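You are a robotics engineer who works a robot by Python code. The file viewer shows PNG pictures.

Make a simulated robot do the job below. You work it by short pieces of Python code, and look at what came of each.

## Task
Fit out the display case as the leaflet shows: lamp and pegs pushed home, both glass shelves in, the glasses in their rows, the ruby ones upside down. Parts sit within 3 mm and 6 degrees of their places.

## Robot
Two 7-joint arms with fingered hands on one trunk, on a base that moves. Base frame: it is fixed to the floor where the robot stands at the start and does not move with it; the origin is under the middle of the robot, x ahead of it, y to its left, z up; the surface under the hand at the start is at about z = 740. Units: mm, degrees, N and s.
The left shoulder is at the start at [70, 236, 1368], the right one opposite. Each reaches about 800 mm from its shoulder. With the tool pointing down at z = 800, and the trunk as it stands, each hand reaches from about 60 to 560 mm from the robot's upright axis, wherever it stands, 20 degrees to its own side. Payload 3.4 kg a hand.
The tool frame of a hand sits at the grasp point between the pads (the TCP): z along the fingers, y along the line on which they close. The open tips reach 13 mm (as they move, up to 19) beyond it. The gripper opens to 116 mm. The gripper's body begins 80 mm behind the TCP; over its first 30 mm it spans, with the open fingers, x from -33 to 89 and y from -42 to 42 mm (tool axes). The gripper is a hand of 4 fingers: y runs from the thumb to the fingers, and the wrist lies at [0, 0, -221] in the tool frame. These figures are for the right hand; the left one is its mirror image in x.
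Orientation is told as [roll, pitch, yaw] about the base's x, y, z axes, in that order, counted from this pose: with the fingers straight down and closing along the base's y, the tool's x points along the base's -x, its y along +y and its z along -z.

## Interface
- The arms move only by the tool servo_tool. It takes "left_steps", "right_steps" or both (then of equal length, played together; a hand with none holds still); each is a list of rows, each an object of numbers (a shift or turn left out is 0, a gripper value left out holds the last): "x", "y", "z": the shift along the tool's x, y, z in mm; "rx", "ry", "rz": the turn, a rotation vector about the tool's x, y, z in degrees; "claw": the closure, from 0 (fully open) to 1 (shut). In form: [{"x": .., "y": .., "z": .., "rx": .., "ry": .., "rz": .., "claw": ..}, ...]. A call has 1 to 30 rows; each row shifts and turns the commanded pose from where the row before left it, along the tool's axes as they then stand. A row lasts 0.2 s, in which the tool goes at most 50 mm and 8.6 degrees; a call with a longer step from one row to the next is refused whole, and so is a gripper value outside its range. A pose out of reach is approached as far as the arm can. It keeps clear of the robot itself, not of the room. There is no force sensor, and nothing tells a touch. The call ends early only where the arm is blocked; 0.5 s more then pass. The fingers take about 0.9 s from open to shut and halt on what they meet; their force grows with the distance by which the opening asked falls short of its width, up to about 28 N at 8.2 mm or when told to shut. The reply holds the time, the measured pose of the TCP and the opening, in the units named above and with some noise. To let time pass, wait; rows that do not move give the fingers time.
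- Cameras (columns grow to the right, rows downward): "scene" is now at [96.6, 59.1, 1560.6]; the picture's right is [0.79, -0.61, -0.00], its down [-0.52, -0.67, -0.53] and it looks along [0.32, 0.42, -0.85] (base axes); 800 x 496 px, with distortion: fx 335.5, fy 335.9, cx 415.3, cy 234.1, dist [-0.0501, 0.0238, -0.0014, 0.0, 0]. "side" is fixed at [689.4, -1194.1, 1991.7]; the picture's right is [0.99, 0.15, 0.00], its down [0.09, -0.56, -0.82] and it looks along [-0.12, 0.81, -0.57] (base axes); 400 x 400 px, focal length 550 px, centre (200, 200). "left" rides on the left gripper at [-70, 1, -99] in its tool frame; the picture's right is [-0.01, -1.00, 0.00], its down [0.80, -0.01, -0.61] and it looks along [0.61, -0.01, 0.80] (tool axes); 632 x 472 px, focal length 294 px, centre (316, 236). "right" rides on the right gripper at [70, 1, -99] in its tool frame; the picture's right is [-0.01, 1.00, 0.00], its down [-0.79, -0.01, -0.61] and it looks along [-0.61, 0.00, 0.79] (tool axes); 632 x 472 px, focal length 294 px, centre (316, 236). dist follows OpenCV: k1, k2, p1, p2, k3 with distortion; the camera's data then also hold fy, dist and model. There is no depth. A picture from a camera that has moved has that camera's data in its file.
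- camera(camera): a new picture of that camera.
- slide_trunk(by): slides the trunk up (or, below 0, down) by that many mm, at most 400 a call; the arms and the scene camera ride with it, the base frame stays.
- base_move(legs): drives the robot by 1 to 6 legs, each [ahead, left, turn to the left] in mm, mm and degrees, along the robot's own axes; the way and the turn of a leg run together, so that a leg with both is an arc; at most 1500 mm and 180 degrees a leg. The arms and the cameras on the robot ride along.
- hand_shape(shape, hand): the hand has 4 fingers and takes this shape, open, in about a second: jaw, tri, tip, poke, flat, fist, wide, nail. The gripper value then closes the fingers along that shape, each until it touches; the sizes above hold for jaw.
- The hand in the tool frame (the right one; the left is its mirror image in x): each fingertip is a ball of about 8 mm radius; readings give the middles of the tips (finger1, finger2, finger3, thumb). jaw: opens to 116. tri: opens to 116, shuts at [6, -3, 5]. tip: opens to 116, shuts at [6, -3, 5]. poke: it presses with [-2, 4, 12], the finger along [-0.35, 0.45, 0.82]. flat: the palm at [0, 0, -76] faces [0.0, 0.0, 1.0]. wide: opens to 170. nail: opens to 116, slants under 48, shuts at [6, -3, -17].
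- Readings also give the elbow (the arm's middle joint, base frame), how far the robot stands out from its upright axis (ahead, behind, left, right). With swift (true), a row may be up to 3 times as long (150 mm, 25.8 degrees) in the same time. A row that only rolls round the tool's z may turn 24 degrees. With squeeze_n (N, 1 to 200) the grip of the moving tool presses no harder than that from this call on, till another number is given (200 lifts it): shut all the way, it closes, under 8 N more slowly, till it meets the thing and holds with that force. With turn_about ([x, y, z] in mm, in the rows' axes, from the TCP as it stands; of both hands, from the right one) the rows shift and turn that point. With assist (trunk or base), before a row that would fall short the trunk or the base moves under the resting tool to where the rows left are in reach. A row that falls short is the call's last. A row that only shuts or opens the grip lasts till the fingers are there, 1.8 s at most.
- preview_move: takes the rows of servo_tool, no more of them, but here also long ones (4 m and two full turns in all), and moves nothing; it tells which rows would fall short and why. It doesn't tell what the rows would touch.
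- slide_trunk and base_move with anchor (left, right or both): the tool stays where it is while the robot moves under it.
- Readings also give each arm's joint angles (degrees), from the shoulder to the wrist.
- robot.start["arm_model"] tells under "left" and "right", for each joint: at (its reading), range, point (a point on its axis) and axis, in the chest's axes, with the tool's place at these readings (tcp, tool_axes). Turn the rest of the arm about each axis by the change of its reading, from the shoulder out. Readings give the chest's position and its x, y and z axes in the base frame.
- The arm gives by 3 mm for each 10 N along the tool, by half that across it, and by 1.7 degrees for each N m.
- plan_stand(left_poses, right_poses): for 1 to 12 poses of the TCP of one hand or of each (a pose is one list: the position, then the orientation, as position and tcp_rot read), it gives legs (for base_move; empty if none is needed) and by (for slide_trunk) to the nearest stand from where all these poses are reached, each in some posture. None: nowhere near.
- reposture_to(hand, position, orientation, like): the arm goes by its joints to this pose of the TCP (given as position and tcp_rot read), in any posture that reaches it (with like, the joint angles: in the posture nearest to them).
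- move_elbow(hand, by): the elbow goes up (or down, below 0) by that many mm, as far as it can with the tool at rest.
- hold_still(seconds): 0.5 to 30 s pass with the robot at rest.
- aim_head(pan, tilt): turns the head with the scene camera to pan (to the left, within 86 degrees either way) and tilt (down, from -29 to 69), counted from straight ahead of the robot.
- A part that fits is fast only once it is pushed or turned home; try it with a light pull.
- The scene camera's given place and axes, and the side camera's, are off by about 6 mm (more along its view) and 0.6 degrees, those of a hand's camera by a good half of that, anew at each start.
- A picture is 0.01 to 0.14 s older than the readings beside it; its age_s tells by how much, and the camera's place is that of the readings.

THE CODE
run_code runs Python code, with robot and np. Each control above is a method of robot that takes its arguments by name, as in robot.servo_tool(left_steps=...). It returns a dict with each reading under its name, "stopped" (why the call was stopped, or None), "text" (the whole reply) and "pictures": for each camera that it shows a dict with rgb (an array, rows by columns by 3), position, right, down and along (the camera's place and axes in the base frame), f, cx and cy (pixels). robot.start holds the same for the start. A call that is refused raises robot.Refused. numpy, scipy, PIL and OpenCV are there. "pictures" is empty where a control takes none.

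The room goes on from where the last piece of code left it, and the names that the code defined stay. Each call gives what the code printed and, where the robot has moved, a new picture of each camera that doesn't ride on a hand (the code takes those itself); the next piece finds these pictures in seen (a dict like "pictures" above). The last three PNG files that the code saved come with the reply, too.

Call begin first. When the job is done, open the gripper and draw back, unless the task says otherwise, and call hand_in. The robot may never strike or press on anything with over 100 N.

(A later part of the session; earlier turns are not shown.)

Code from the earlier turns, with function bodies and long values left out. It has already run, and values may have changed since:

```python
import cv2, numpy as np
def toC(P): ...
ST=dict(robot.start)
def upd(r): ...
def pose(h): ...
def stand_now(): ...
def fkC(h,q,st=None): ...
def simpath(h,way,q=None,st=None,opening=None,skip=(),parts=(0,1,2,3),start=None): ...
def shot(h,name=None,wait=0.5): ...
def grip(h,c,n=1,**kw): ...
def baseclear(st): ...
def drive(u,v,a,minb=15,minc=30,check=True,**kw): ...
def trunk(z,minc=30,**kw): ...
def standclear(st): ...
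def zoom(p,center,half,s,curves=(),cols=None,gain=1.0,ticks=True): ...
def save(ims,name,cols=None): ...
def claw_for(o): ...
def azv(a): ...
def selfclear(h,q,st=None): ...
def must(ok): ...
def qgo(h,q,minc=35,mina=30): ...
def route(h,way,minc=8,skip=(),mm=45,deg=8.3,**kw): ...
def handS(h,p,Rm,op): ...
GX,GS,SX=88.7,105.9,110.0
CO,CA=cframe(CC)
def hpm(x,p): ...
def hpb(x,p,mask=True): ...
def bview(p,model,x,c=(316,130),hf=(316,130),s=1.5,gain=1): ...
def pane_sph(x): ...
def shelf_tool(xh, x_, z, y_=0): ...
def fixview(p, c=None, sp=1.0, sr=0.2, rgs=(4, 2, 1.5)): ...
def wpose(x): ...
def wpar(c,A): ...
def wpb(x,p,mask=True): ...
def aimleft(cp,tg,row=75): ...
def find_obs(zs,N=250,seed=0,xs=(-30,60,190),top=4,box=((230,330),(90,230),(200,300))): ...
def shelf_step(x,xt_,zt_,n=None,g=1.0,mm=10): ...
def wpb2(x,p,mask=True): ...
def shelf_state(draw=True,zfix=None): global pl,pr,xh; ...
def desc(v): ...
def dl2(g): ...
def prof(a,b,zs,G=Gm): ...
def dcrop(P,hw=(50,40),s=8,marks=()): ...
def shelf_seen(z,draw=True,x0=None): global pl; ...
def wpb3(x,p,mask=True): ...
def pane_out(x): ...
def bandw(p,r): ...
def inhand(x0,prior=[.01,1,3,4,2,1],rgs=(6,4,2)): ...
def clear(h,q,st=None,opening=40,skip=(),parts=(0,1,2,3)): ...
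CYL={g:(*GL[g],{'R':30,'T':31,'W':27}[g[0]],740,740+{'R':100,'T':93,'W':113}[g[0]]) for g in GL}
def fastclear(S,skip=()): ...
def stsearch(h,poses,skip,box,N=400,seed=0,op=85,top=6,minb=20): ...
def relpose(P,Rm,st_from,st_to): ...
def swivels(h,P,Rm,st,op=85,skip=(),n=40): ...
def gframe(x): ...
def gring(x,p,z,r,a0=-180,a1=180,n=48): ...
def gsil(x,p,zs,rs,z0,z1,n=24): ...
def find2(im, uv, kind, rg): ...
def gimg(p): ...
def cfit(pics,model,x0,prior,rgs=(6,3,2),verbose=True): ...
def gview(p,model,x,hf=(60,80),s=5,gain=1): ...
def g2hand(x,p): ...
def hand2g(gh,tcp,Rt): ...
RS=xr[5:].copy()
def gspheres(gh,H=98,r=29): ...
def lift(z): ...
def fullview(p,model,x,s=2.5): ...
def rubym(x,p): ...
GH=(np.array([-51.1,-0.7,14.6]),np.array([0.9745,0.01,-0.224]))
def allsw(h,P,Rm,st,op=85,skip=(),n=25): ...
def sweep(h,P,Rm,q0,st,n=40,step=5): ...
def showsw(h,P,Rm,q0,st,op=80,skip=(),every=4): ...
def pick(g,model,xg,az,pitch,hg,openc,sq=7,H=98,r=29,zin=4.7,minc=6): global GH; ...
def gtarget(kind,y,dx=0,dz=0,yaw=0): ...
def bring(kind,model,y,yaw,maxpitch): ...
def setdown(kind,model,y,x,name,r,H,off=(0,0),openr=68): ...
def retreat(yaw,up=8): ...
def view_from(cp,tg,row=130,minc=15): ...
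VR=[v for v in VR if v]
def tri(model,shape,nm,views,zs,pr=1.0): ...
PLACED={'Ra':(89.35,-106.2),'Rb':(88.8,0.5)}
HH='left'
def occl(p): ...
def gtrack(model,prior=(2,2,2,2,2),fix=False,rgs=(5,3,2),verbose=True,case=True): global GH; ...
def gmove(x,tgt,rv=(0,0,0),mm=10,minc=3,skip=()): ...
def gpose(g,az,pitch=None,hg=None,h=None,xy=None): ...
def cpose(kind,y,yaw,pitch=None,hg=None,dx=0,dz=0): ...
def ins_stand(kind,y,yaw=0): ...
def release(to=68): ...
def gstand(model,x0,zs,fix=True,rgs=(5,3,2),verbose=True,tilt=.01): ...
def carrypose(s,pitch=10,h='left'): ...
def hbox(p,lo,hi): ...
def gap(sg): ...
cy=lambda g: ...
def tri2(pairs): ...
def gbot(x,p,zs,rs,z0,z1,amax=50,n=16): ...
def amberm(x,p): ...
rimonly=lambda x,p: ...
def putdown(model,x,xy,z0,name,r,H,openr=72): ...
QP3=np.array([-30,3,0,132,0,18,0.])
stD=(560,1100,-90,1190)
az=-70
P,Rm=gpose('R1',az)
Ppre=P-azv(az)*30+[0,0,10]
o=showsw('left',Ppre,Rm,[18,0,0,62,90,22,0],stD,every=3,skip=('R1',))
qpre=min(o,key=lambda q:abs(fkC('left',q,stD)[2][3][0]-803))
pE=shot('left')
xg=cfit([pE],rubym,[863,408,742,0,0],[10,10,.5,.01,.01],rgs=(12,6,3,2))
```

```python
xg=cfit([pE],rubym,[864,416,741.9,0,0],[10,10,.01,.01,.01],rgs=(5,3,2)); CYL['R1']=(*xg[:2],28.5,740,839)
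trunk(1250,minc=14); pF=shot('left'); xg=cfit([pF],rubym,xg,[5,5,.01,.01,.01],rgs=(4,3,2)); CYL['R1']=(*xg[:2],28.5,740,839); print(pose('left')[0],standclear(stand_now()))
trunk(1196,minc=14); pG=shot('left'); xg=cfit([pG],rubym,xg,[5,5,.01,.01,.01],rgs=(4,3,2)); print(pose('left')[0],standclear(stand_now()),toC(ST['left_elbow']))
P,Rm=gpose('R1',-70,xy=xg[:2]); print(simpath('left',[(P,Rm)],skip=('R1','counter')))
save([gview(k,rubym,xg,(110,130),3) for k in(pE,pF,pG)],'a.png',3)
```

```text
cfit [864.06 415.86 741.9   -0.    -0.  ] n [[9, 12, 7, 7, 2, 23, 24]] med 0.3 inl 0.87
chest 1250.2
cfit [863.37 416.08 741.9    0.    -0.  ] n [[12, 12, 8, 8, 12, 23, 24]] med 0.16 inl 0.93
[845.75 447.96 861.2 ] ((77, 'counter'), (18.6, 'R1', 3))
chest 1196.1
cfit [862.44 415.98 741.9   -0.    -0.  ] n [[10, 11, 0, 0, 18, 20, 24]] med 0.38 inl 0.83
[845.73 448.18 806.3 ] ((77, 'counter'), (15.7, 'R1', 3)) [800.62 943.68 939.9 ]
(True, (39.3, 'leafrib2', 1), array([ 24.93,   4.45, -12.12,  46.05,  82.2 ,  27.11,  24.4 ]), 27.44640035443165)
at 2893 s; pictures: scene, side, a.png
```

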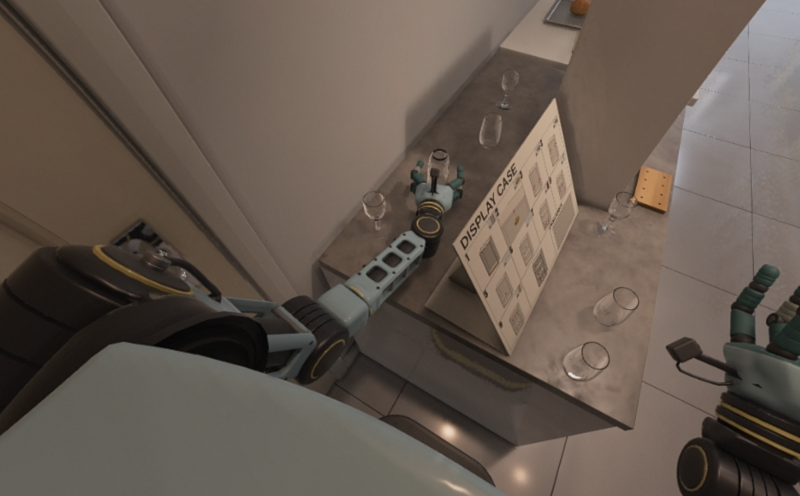

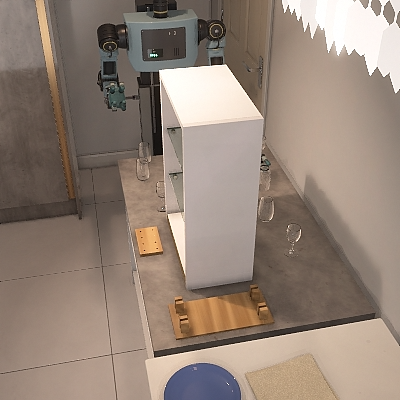

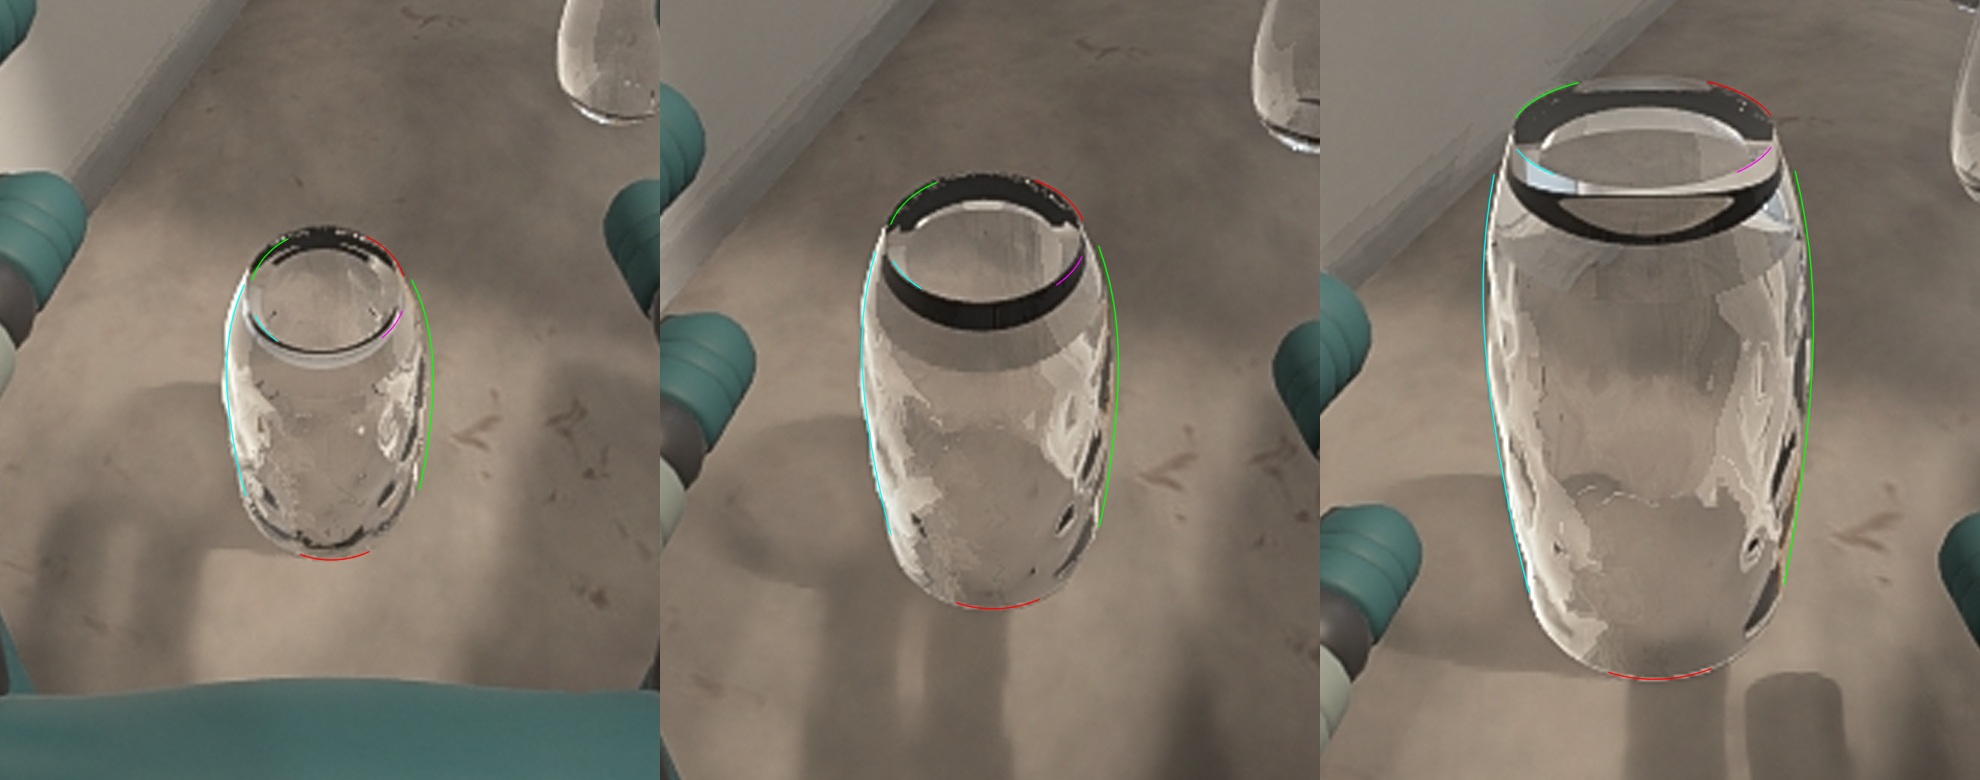

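```python
x=pick('R1',rubym,xg,-70,10,52,64); print(toC(ST['left_elbow']),np.round(ST['left_joint angles']),clear('left',ST['left_joint angles'],None,47,('counter',)))
```

```text
left at [860.44 420.84 791.9 ] err [ 0.48 -0.69  0.88] [-0.3  -0.05  0.  ] open 81.4
glass [862.43 416.21 740.94] q [ 0.82 73.  ] err in tool [-1.05  0.92  0.65]
glass [863.52 415.82 740.65] q [ 0.73 77.  ] err in tool [-0.34 -0.08  0.34]
46.8 [[-18.5, 29.5, 4.2], [19.0, 33.0, 5.3], [19.2, -31.7, 5.1], [-19.1, -30.5, 4.2]]
glass [863.1  415.92 740.78] tilt [0.68 0.42] q [ 0.92 71.  ] | hand [51.41  0.06 14.38] -9.6 46.8 | fix None
glass [863.23 415.23 750.41] tilt [0.23 0.24] q [ 0.91 74.  ] | hand [51.61  0.14 15.08] -10.0 46.8 | fix None
[806.   908.98 955.9 ] [23.  3. -8. 52. 87. 25. 16.] (41.6, 'leafrib2', 1)
at 2903 s; pictures: scene, side, a.png
```

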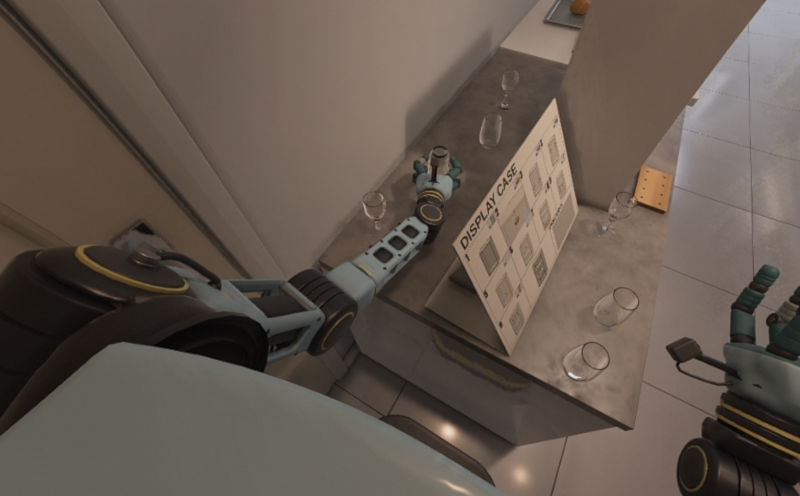

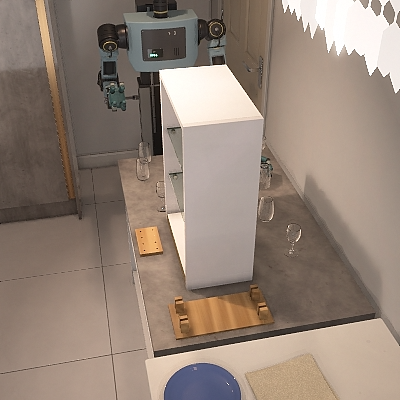

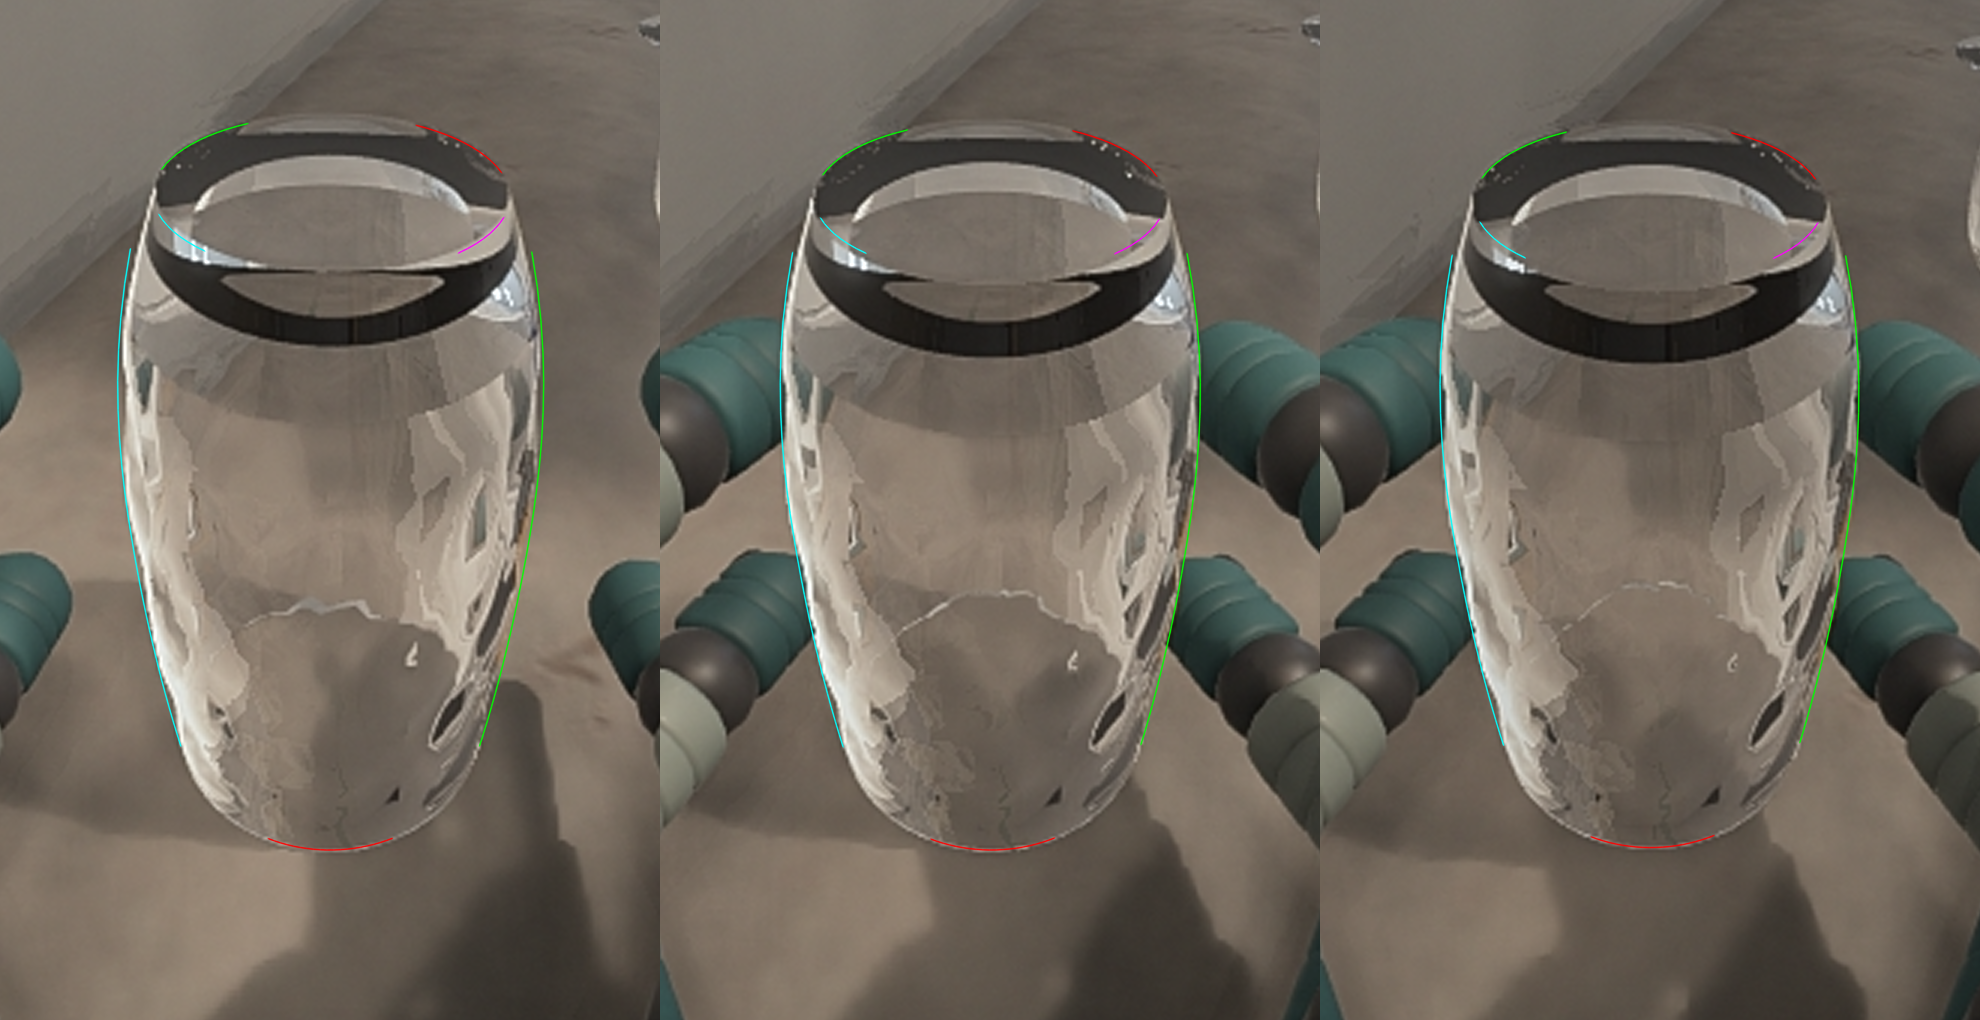

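```python
def leave_left(model):
    must(drive(505,1300,-90,minc=22)); s=stand_now(); z=pose('left')[1][:,2]; Pc,Rc=carrypose(s,-np.degrees(np.arcsin(z[2])))
    must(route('left',[(Pc,Rc)],mm=20,deg=4,minc=22)); print(np.round(ST['left_joint angles'])); x,p=gtrack(model,case=False)
    must(drive(490,1150,-90,minc=22)); must(drive(392,1135,-90,minc=22)); gap(-1); must(drive(-260,850,-69.8)); return gtrack(model,case=False)
lift(1433); must(drive(556,1300,-90,minc=22))
x,p=leave_left(rubym)
```

```text
chest 1429.2 None
base [ 553.39 1296.7   -90.1 ]
base [ 506.8  1298.86  -90.1 ]
[-21.  29.  -9. 118. 141.  23. -26.]
glass [ 775.52  771.69 1076.06] tilt [-0.87 -0.21] q [ 0.95 75.  ] | hand [51.58  0.36 16.18] -10.9 46.4 | fix None
base [ 489.05 1148.4   -90.2 ]
base [ 392.5  1139.99  -90.4 ]
base [ 394.52 1132.37  -69.1 ]
base [ 264.12 1089.99  -69.1 ]
base [ 138.18 1040.79  -68.8 ]
base [  19.99 1002.64  -68.9 ]
base [-111.58  946.8   -68.6 ]
base [-268.16  849.03  -69.9 ]
glass [ 167.47  447.77 1076.67] tilt [-3.06 -0.65] q [ 0.8 84. ] | hand [50.99 -0.   17.17] -13.3 46.3 | fix None
at 2932 s; pictures: scene, side
```

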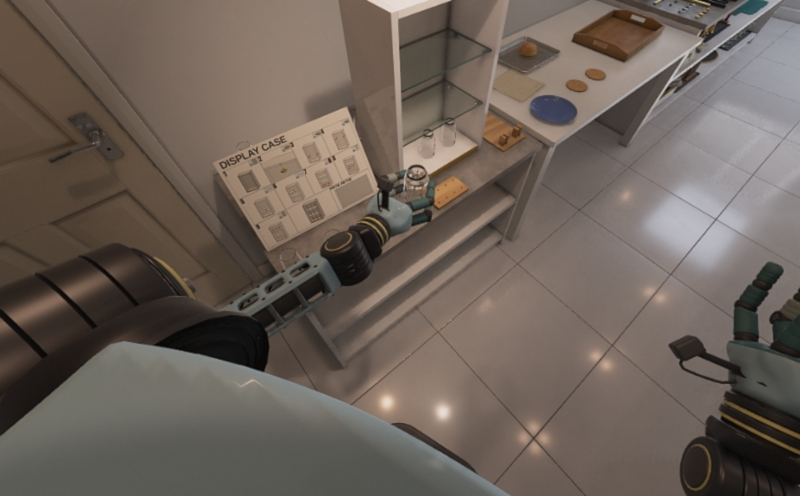

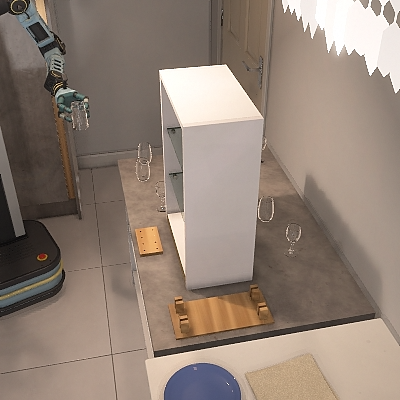

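```python
def to_case(kind,model,y,yaw,pitch,hg):
    stI=ins_stand(kind,y,yaw); s=stand_now()
    must(drive(-430,min(s[1],600),s[2])); must(drive(-430,min(s[1],600),0)); trunk(stI[3])
    Pp,Rp=cpose(kind,y,yaw,pitch=pitch,hg=hg,dx=-180,dz=25); P1,R1_=relpose(Pp,Rp,stI,stand_now())
    must(route(HH,[(P1,R1_)],mm=20,deg=4)); print(np.round(ST[HH+'_joint angles']))
    if ST[HH+'_joint angles'][1]>35: upd(robot.move_elbow(hand=HH,by=-100)); print(np.round(ST[HH+'_joint angles']))
    upd(robot.aim_head(pan=25 if HH=='left' else -25,tilt={'R':55,'W':45,'T':30}[kind]))
    must(drive(-330,stI[1],0)); must(drive(stI[0],stI[1],0,minc=20))
y_=GS; yaw=6; to_case('R',rubym,y_,yaw,11,52)
x=bring('R',rubym,y_,yaw,12)
```

```text
base [-434.16  597.92  -70.1 ]
base [-424.34  598.13    0.  ]
chest 1291.9
[-29.  27. -15.  96.  74.  30.  42.]
base [-324.57 -136.28    0.5 ]
base [ -80.13 -124.61   -0.1 ]
glass [-82.42  89.58 794.65] tilt [ 0.11 -4.3 ] q [ 0.95 87.  ] | hand [50.63  0.2  19.9 ] -15.2 46.3 | fix (array([-0.1,  0.1,  0.1, -0.1, -0. ,  0. ]), 52, 0.25)
glass [-46.94  91.48 784.42] tilt [ 0.5  -4.25] q [ 0.94 81.  ] | hand [50.43  0.44 21.95] -16.1 46.3 | fix (array([-0.5,  0.2,  0.1, -0. , -0.2,  0. ]), 34, 0.23)
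clear (8.2, 'case_f', 3)
glass [ 43.25 102.67 779.82] tilt [ 0.57 -4.26] q [ 0.93 87.  ] | hand [50.43  0.39 22.32] -16.3 46.2 | fix None
clear (10.6, 'shelf1', 2)
glass [ 88.85 104.62 776.46] tilt [ 0.62 -4.45] q [ 0.93 86.  ] | hand [50.41  0.3  22.43] -16.4 46.2 | fix None
at 2961 s; pictures: scene, side, a.png
```

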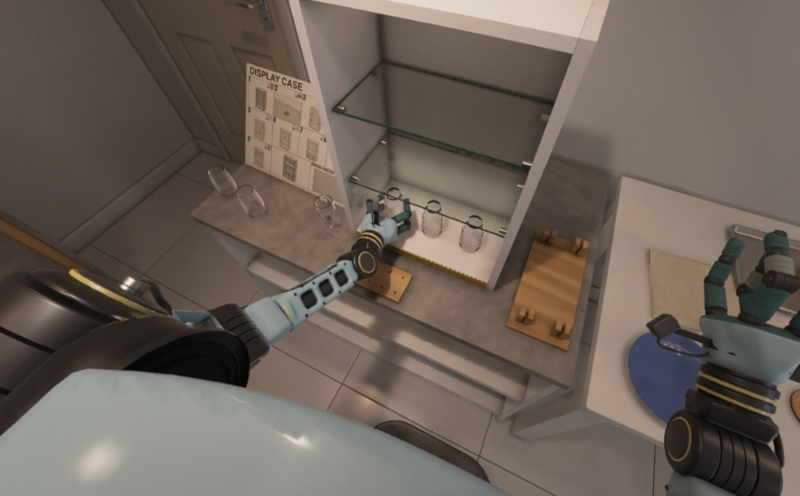

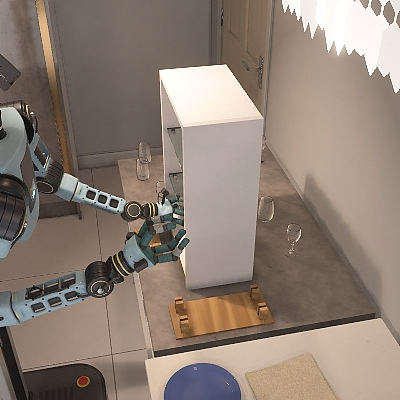

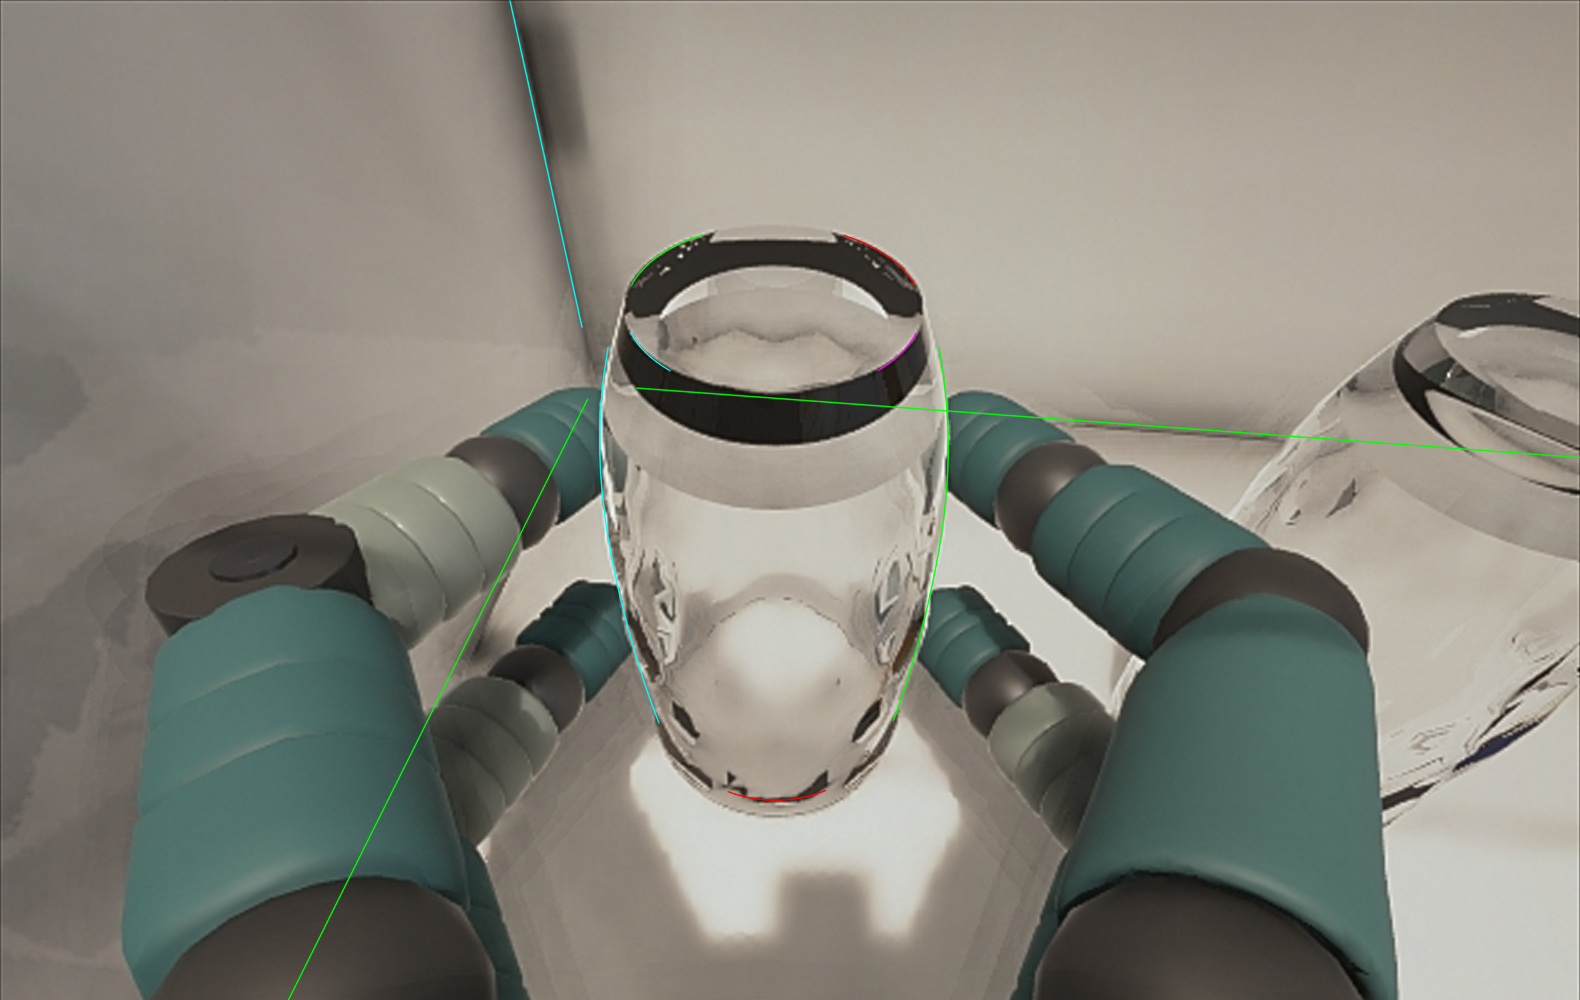

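```python
p=shot('left'); x0=hand2g(GH,p['tcp'],p['R']); x0[0]-=4.2; x0[4]+=2.5
x=cfit([p],rubym,x0,[2,2,2,2,2],rgs=(2,1.5)); GH=g2hand(x,p); print(CA.T@(x[:3]-CO),x[3:],GH)
save([gview(p,rubym,x,(110,170),3.5)],'a.png')
```

```text
cfit [528.29 199.2  776.79   0.56  -2.78] n [[12, 12, 8, 8, 6, 15, 10]] med 0.13 inl 0.96
[ 85.08 104.43 776.79] [ 0.56 -2.78] (array([50.77,  0.48, 18.63]), array([-0.97,  0.  , -0.25]))
at 2962 s; pictures: scene, side, a.png
```

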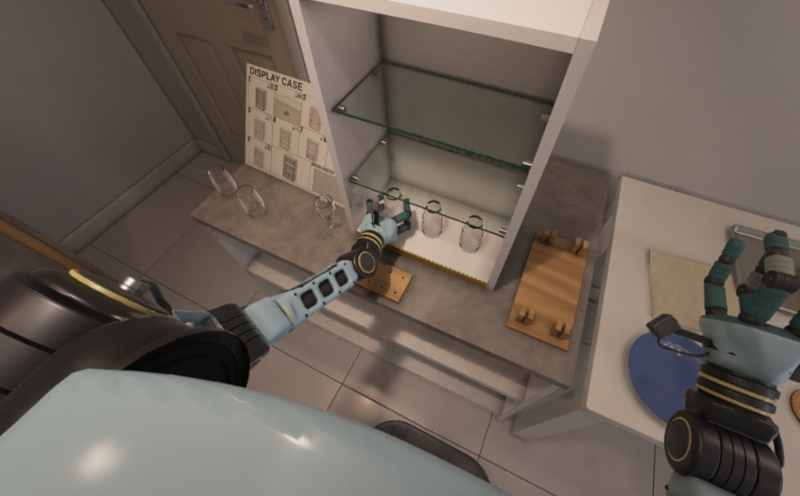

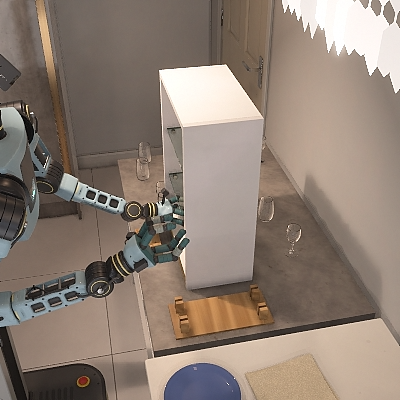

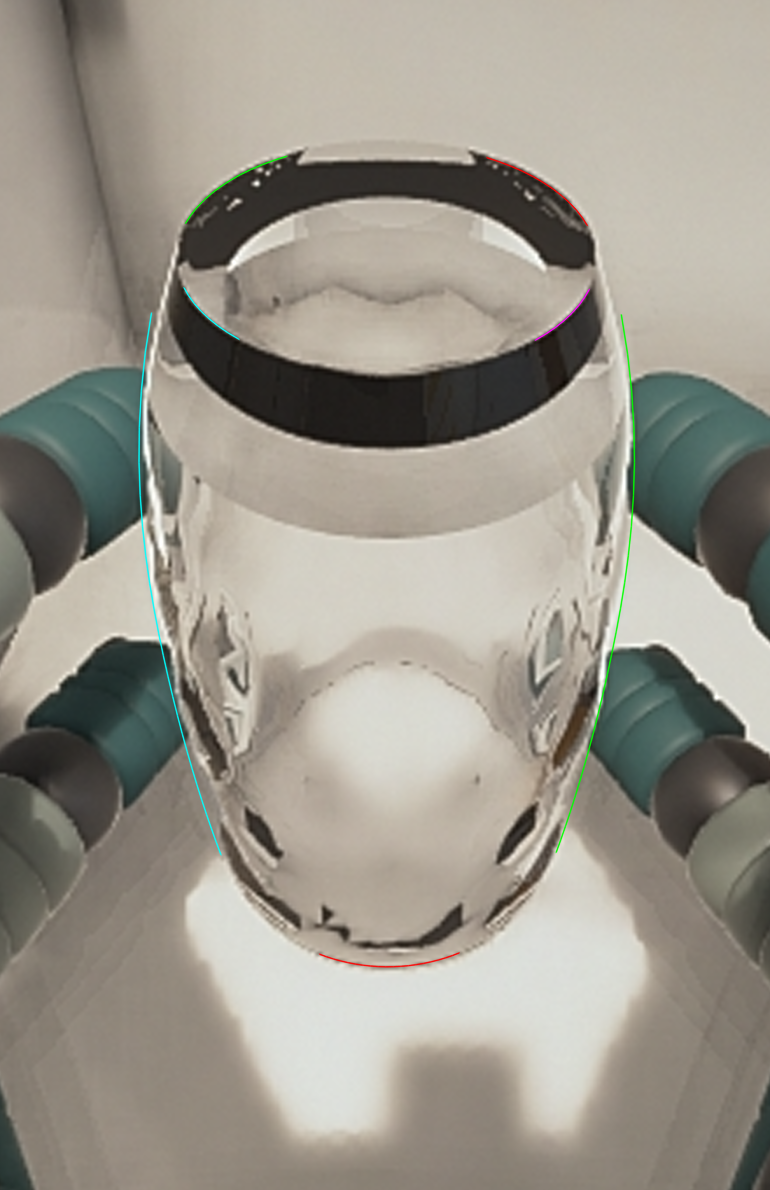

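```python
x=setdown('R',rubym,y_,x,'Rc',29,98)
retreat(yaw); x2,p2=gstand(rubym,x,771.5,rgs=(3,2))
VR2=[p2,view_from((320,20,905),(532,150,815))]
VR2=[v for v in VR2 if v]
xc=tri(rubym,RS,'Rc',VR2,771.5); xb=tri(rubym,RS,'Rb',VR2+VR,771.5)
save([zoom(p,(316,160),(316,160),2.5,[c[0][c[2]] for x_ in(xc,xb) for c in rubym(x_,p)],ticks=False) for p in VR2],'b.png',1)
```

```text
glass [ 88.83 106.17 775.92] tilt [ 0.4  -3.37] q [ 0.9 77. ] | hand [50.65  0.16 19.97] -15.4 46.2 | fix None
glass [ 90.87 105.9  771.73] tilt [ 0.6  -3.47] q [ 0.95 84.  ] | hand [50.3   0.28 21.39] -15.4 46.0 | fix None
open 67.2
stands [ 88.87 106.84 770.85] q [ 0.94 81.  ] | fix None cam [442. 189. 911.]
stands [ 88.54 107.13 771.21] q [ 0.79 71.  ] | fix (array([-0.49, -0.05,  0.23, -0.06, -0.01, -0.04]), 126, 0.24) cam [314. 175. 924.]
[321.  22. 906.] [ 0.12  0.35 -0.2  -0.09 -0.07  0.01] (138, 0.23836682402052906) [ -6.  -7. -21.  63.  65.  60.  33.]
Rc [ 88.79 107.18 769.83] [  0.9 146. ] dshape [ 1.26  0.06 -0.09 -0.54  0.01 -0.1   0.  ]
Rb [ 89.66   0.55 770.55] [  0.85 313.  ] dshape [ 0.58  0.42 -0.02 -0.66 -0.27 -0.34 -0.26]
at 2977 s; pictures: scene, side, a.png, b.png
```

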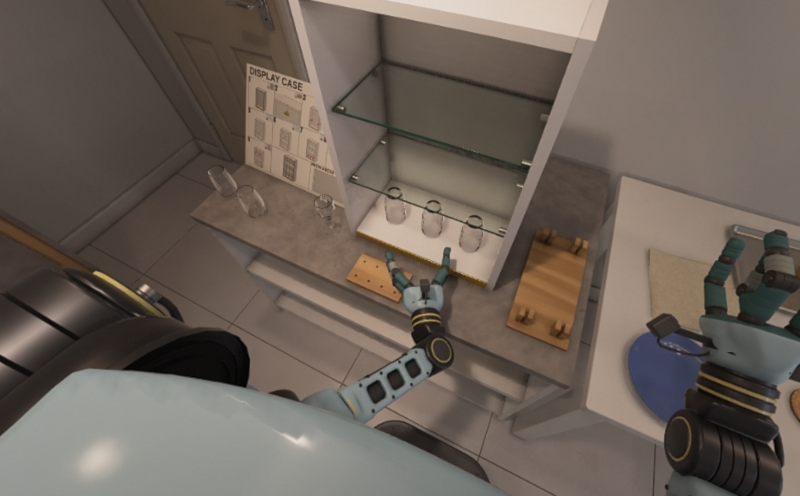

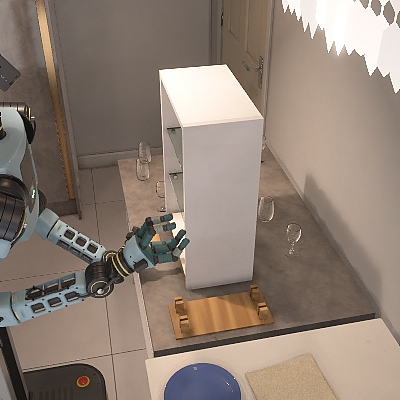

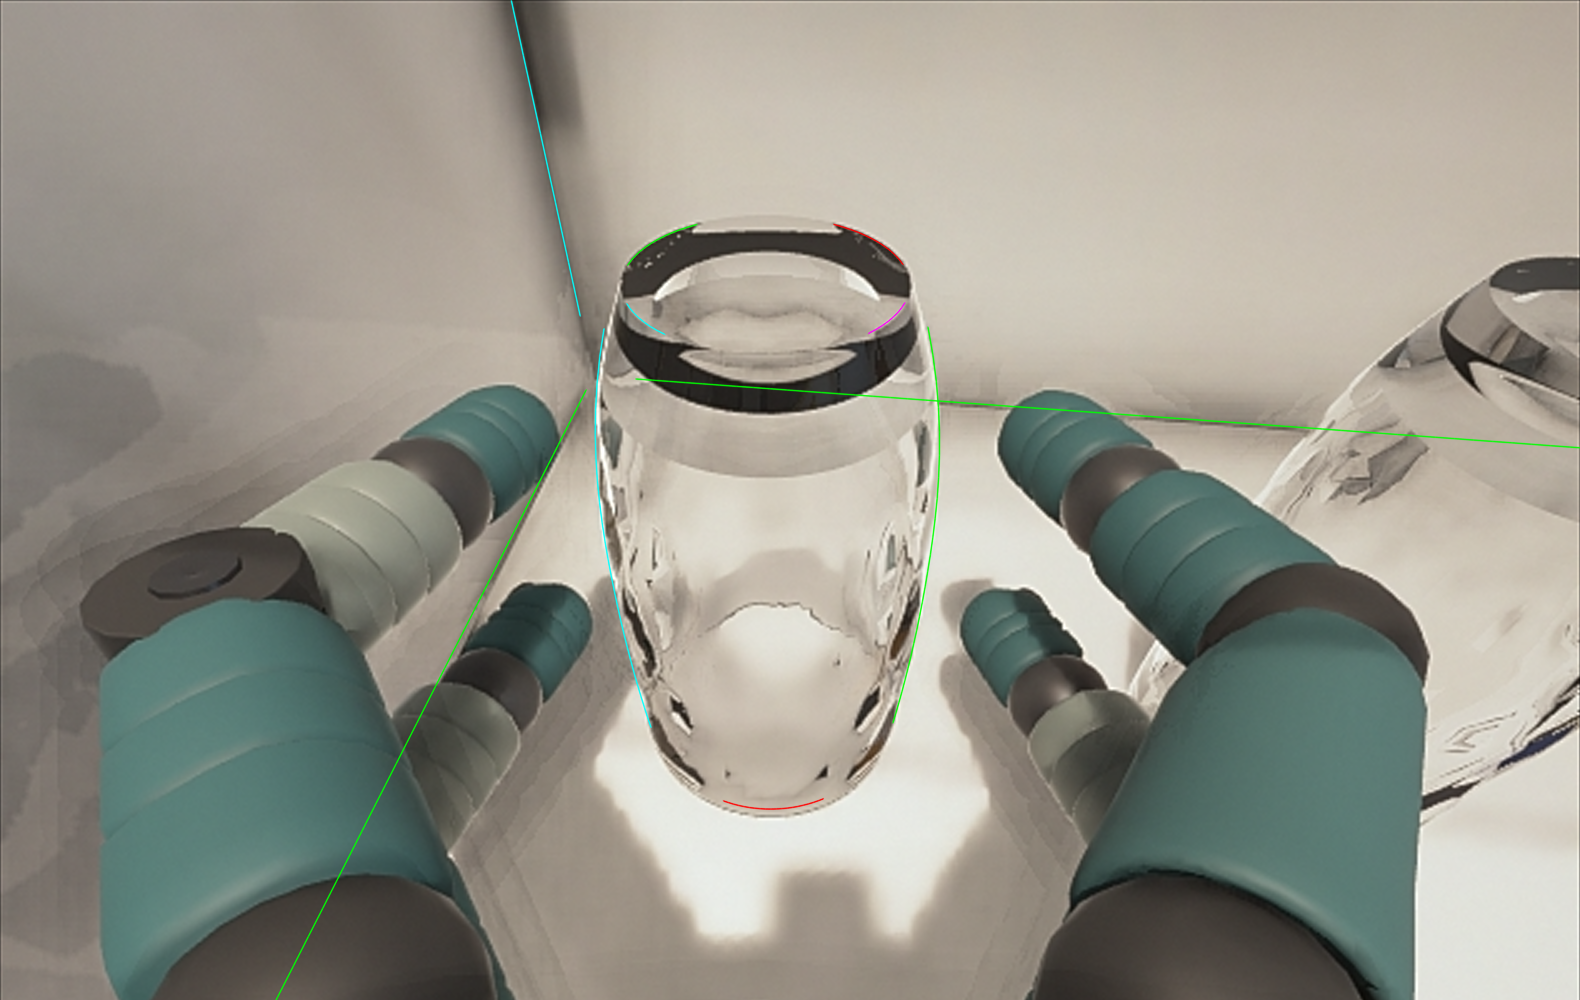

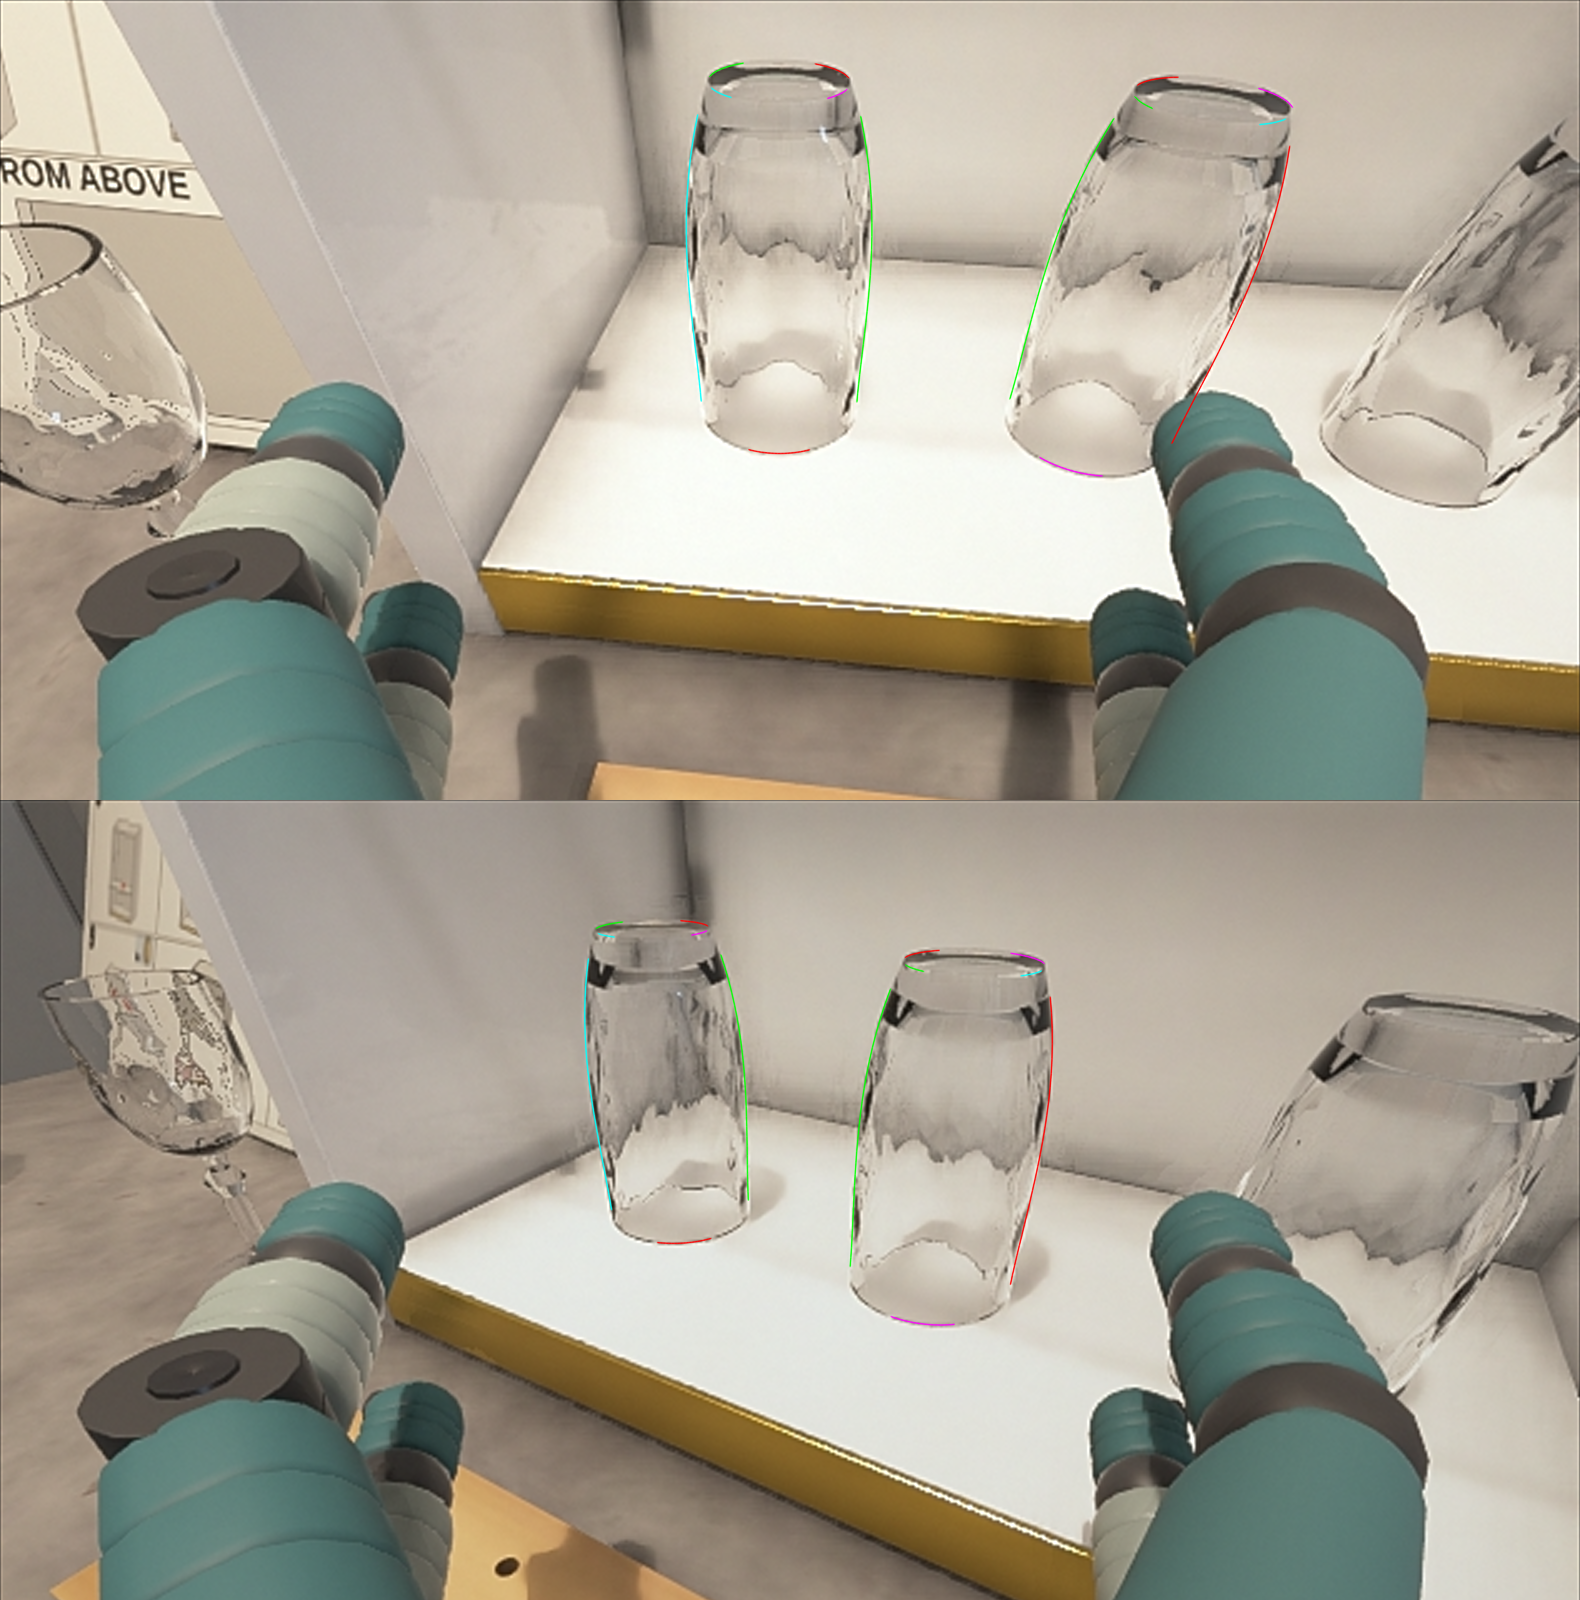

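```python
PLACED['Rc']=(88.8,107.2); CYL['Rc']=(*xc[:2],29,770,868)
must(drive(-300,-125,0,minc=15)); grip('left',claw_for(76))
stE=(-150,130,0,1290); az=-18; P,Rm=gpose('W1',az,pitch=1,hg=85); Ppre=P-azv(az)*75; print(fastclear(handS('left',P,Rm,72),('W1',)))
trunk(1400); P1,R1_=relpose(Ppre,Rm,stE,stand_now()); must(route('left',[(P1,R1_)],mm=30,deg=6)); print(np.round(ST['left_joint angles']))
must(drive(-300,130,0)); must(drive(*stE[:3])); VW=[shot('left')]
trunk(1340,minc=20); VW.append(shot('left')); trunk(1295,minc=20); VW.append(shot('left')); print(pose('left')[0],standclear(stand_now()))
save([zoom(p,np.array([439,357,800.]),(65,105),5) for p in VW],'a.png',3)
```

```text
base [-302.66 -125.16    0.6 ]
(15.1, 'case_l', -1)
chest 1400.6
[  5.  36. -47.  64.  46.  43.  86.]
base [-303.39  130.84    0.2 ]
base [-141.34  129.12    0.1 ]
chest 1339.7
chest 1294.8
[368.14 385.21 832.2 ] ((183, 'counter'), (39.9, 'counter', 2))
at 2994 s; pictures: scene, side, a.png
```

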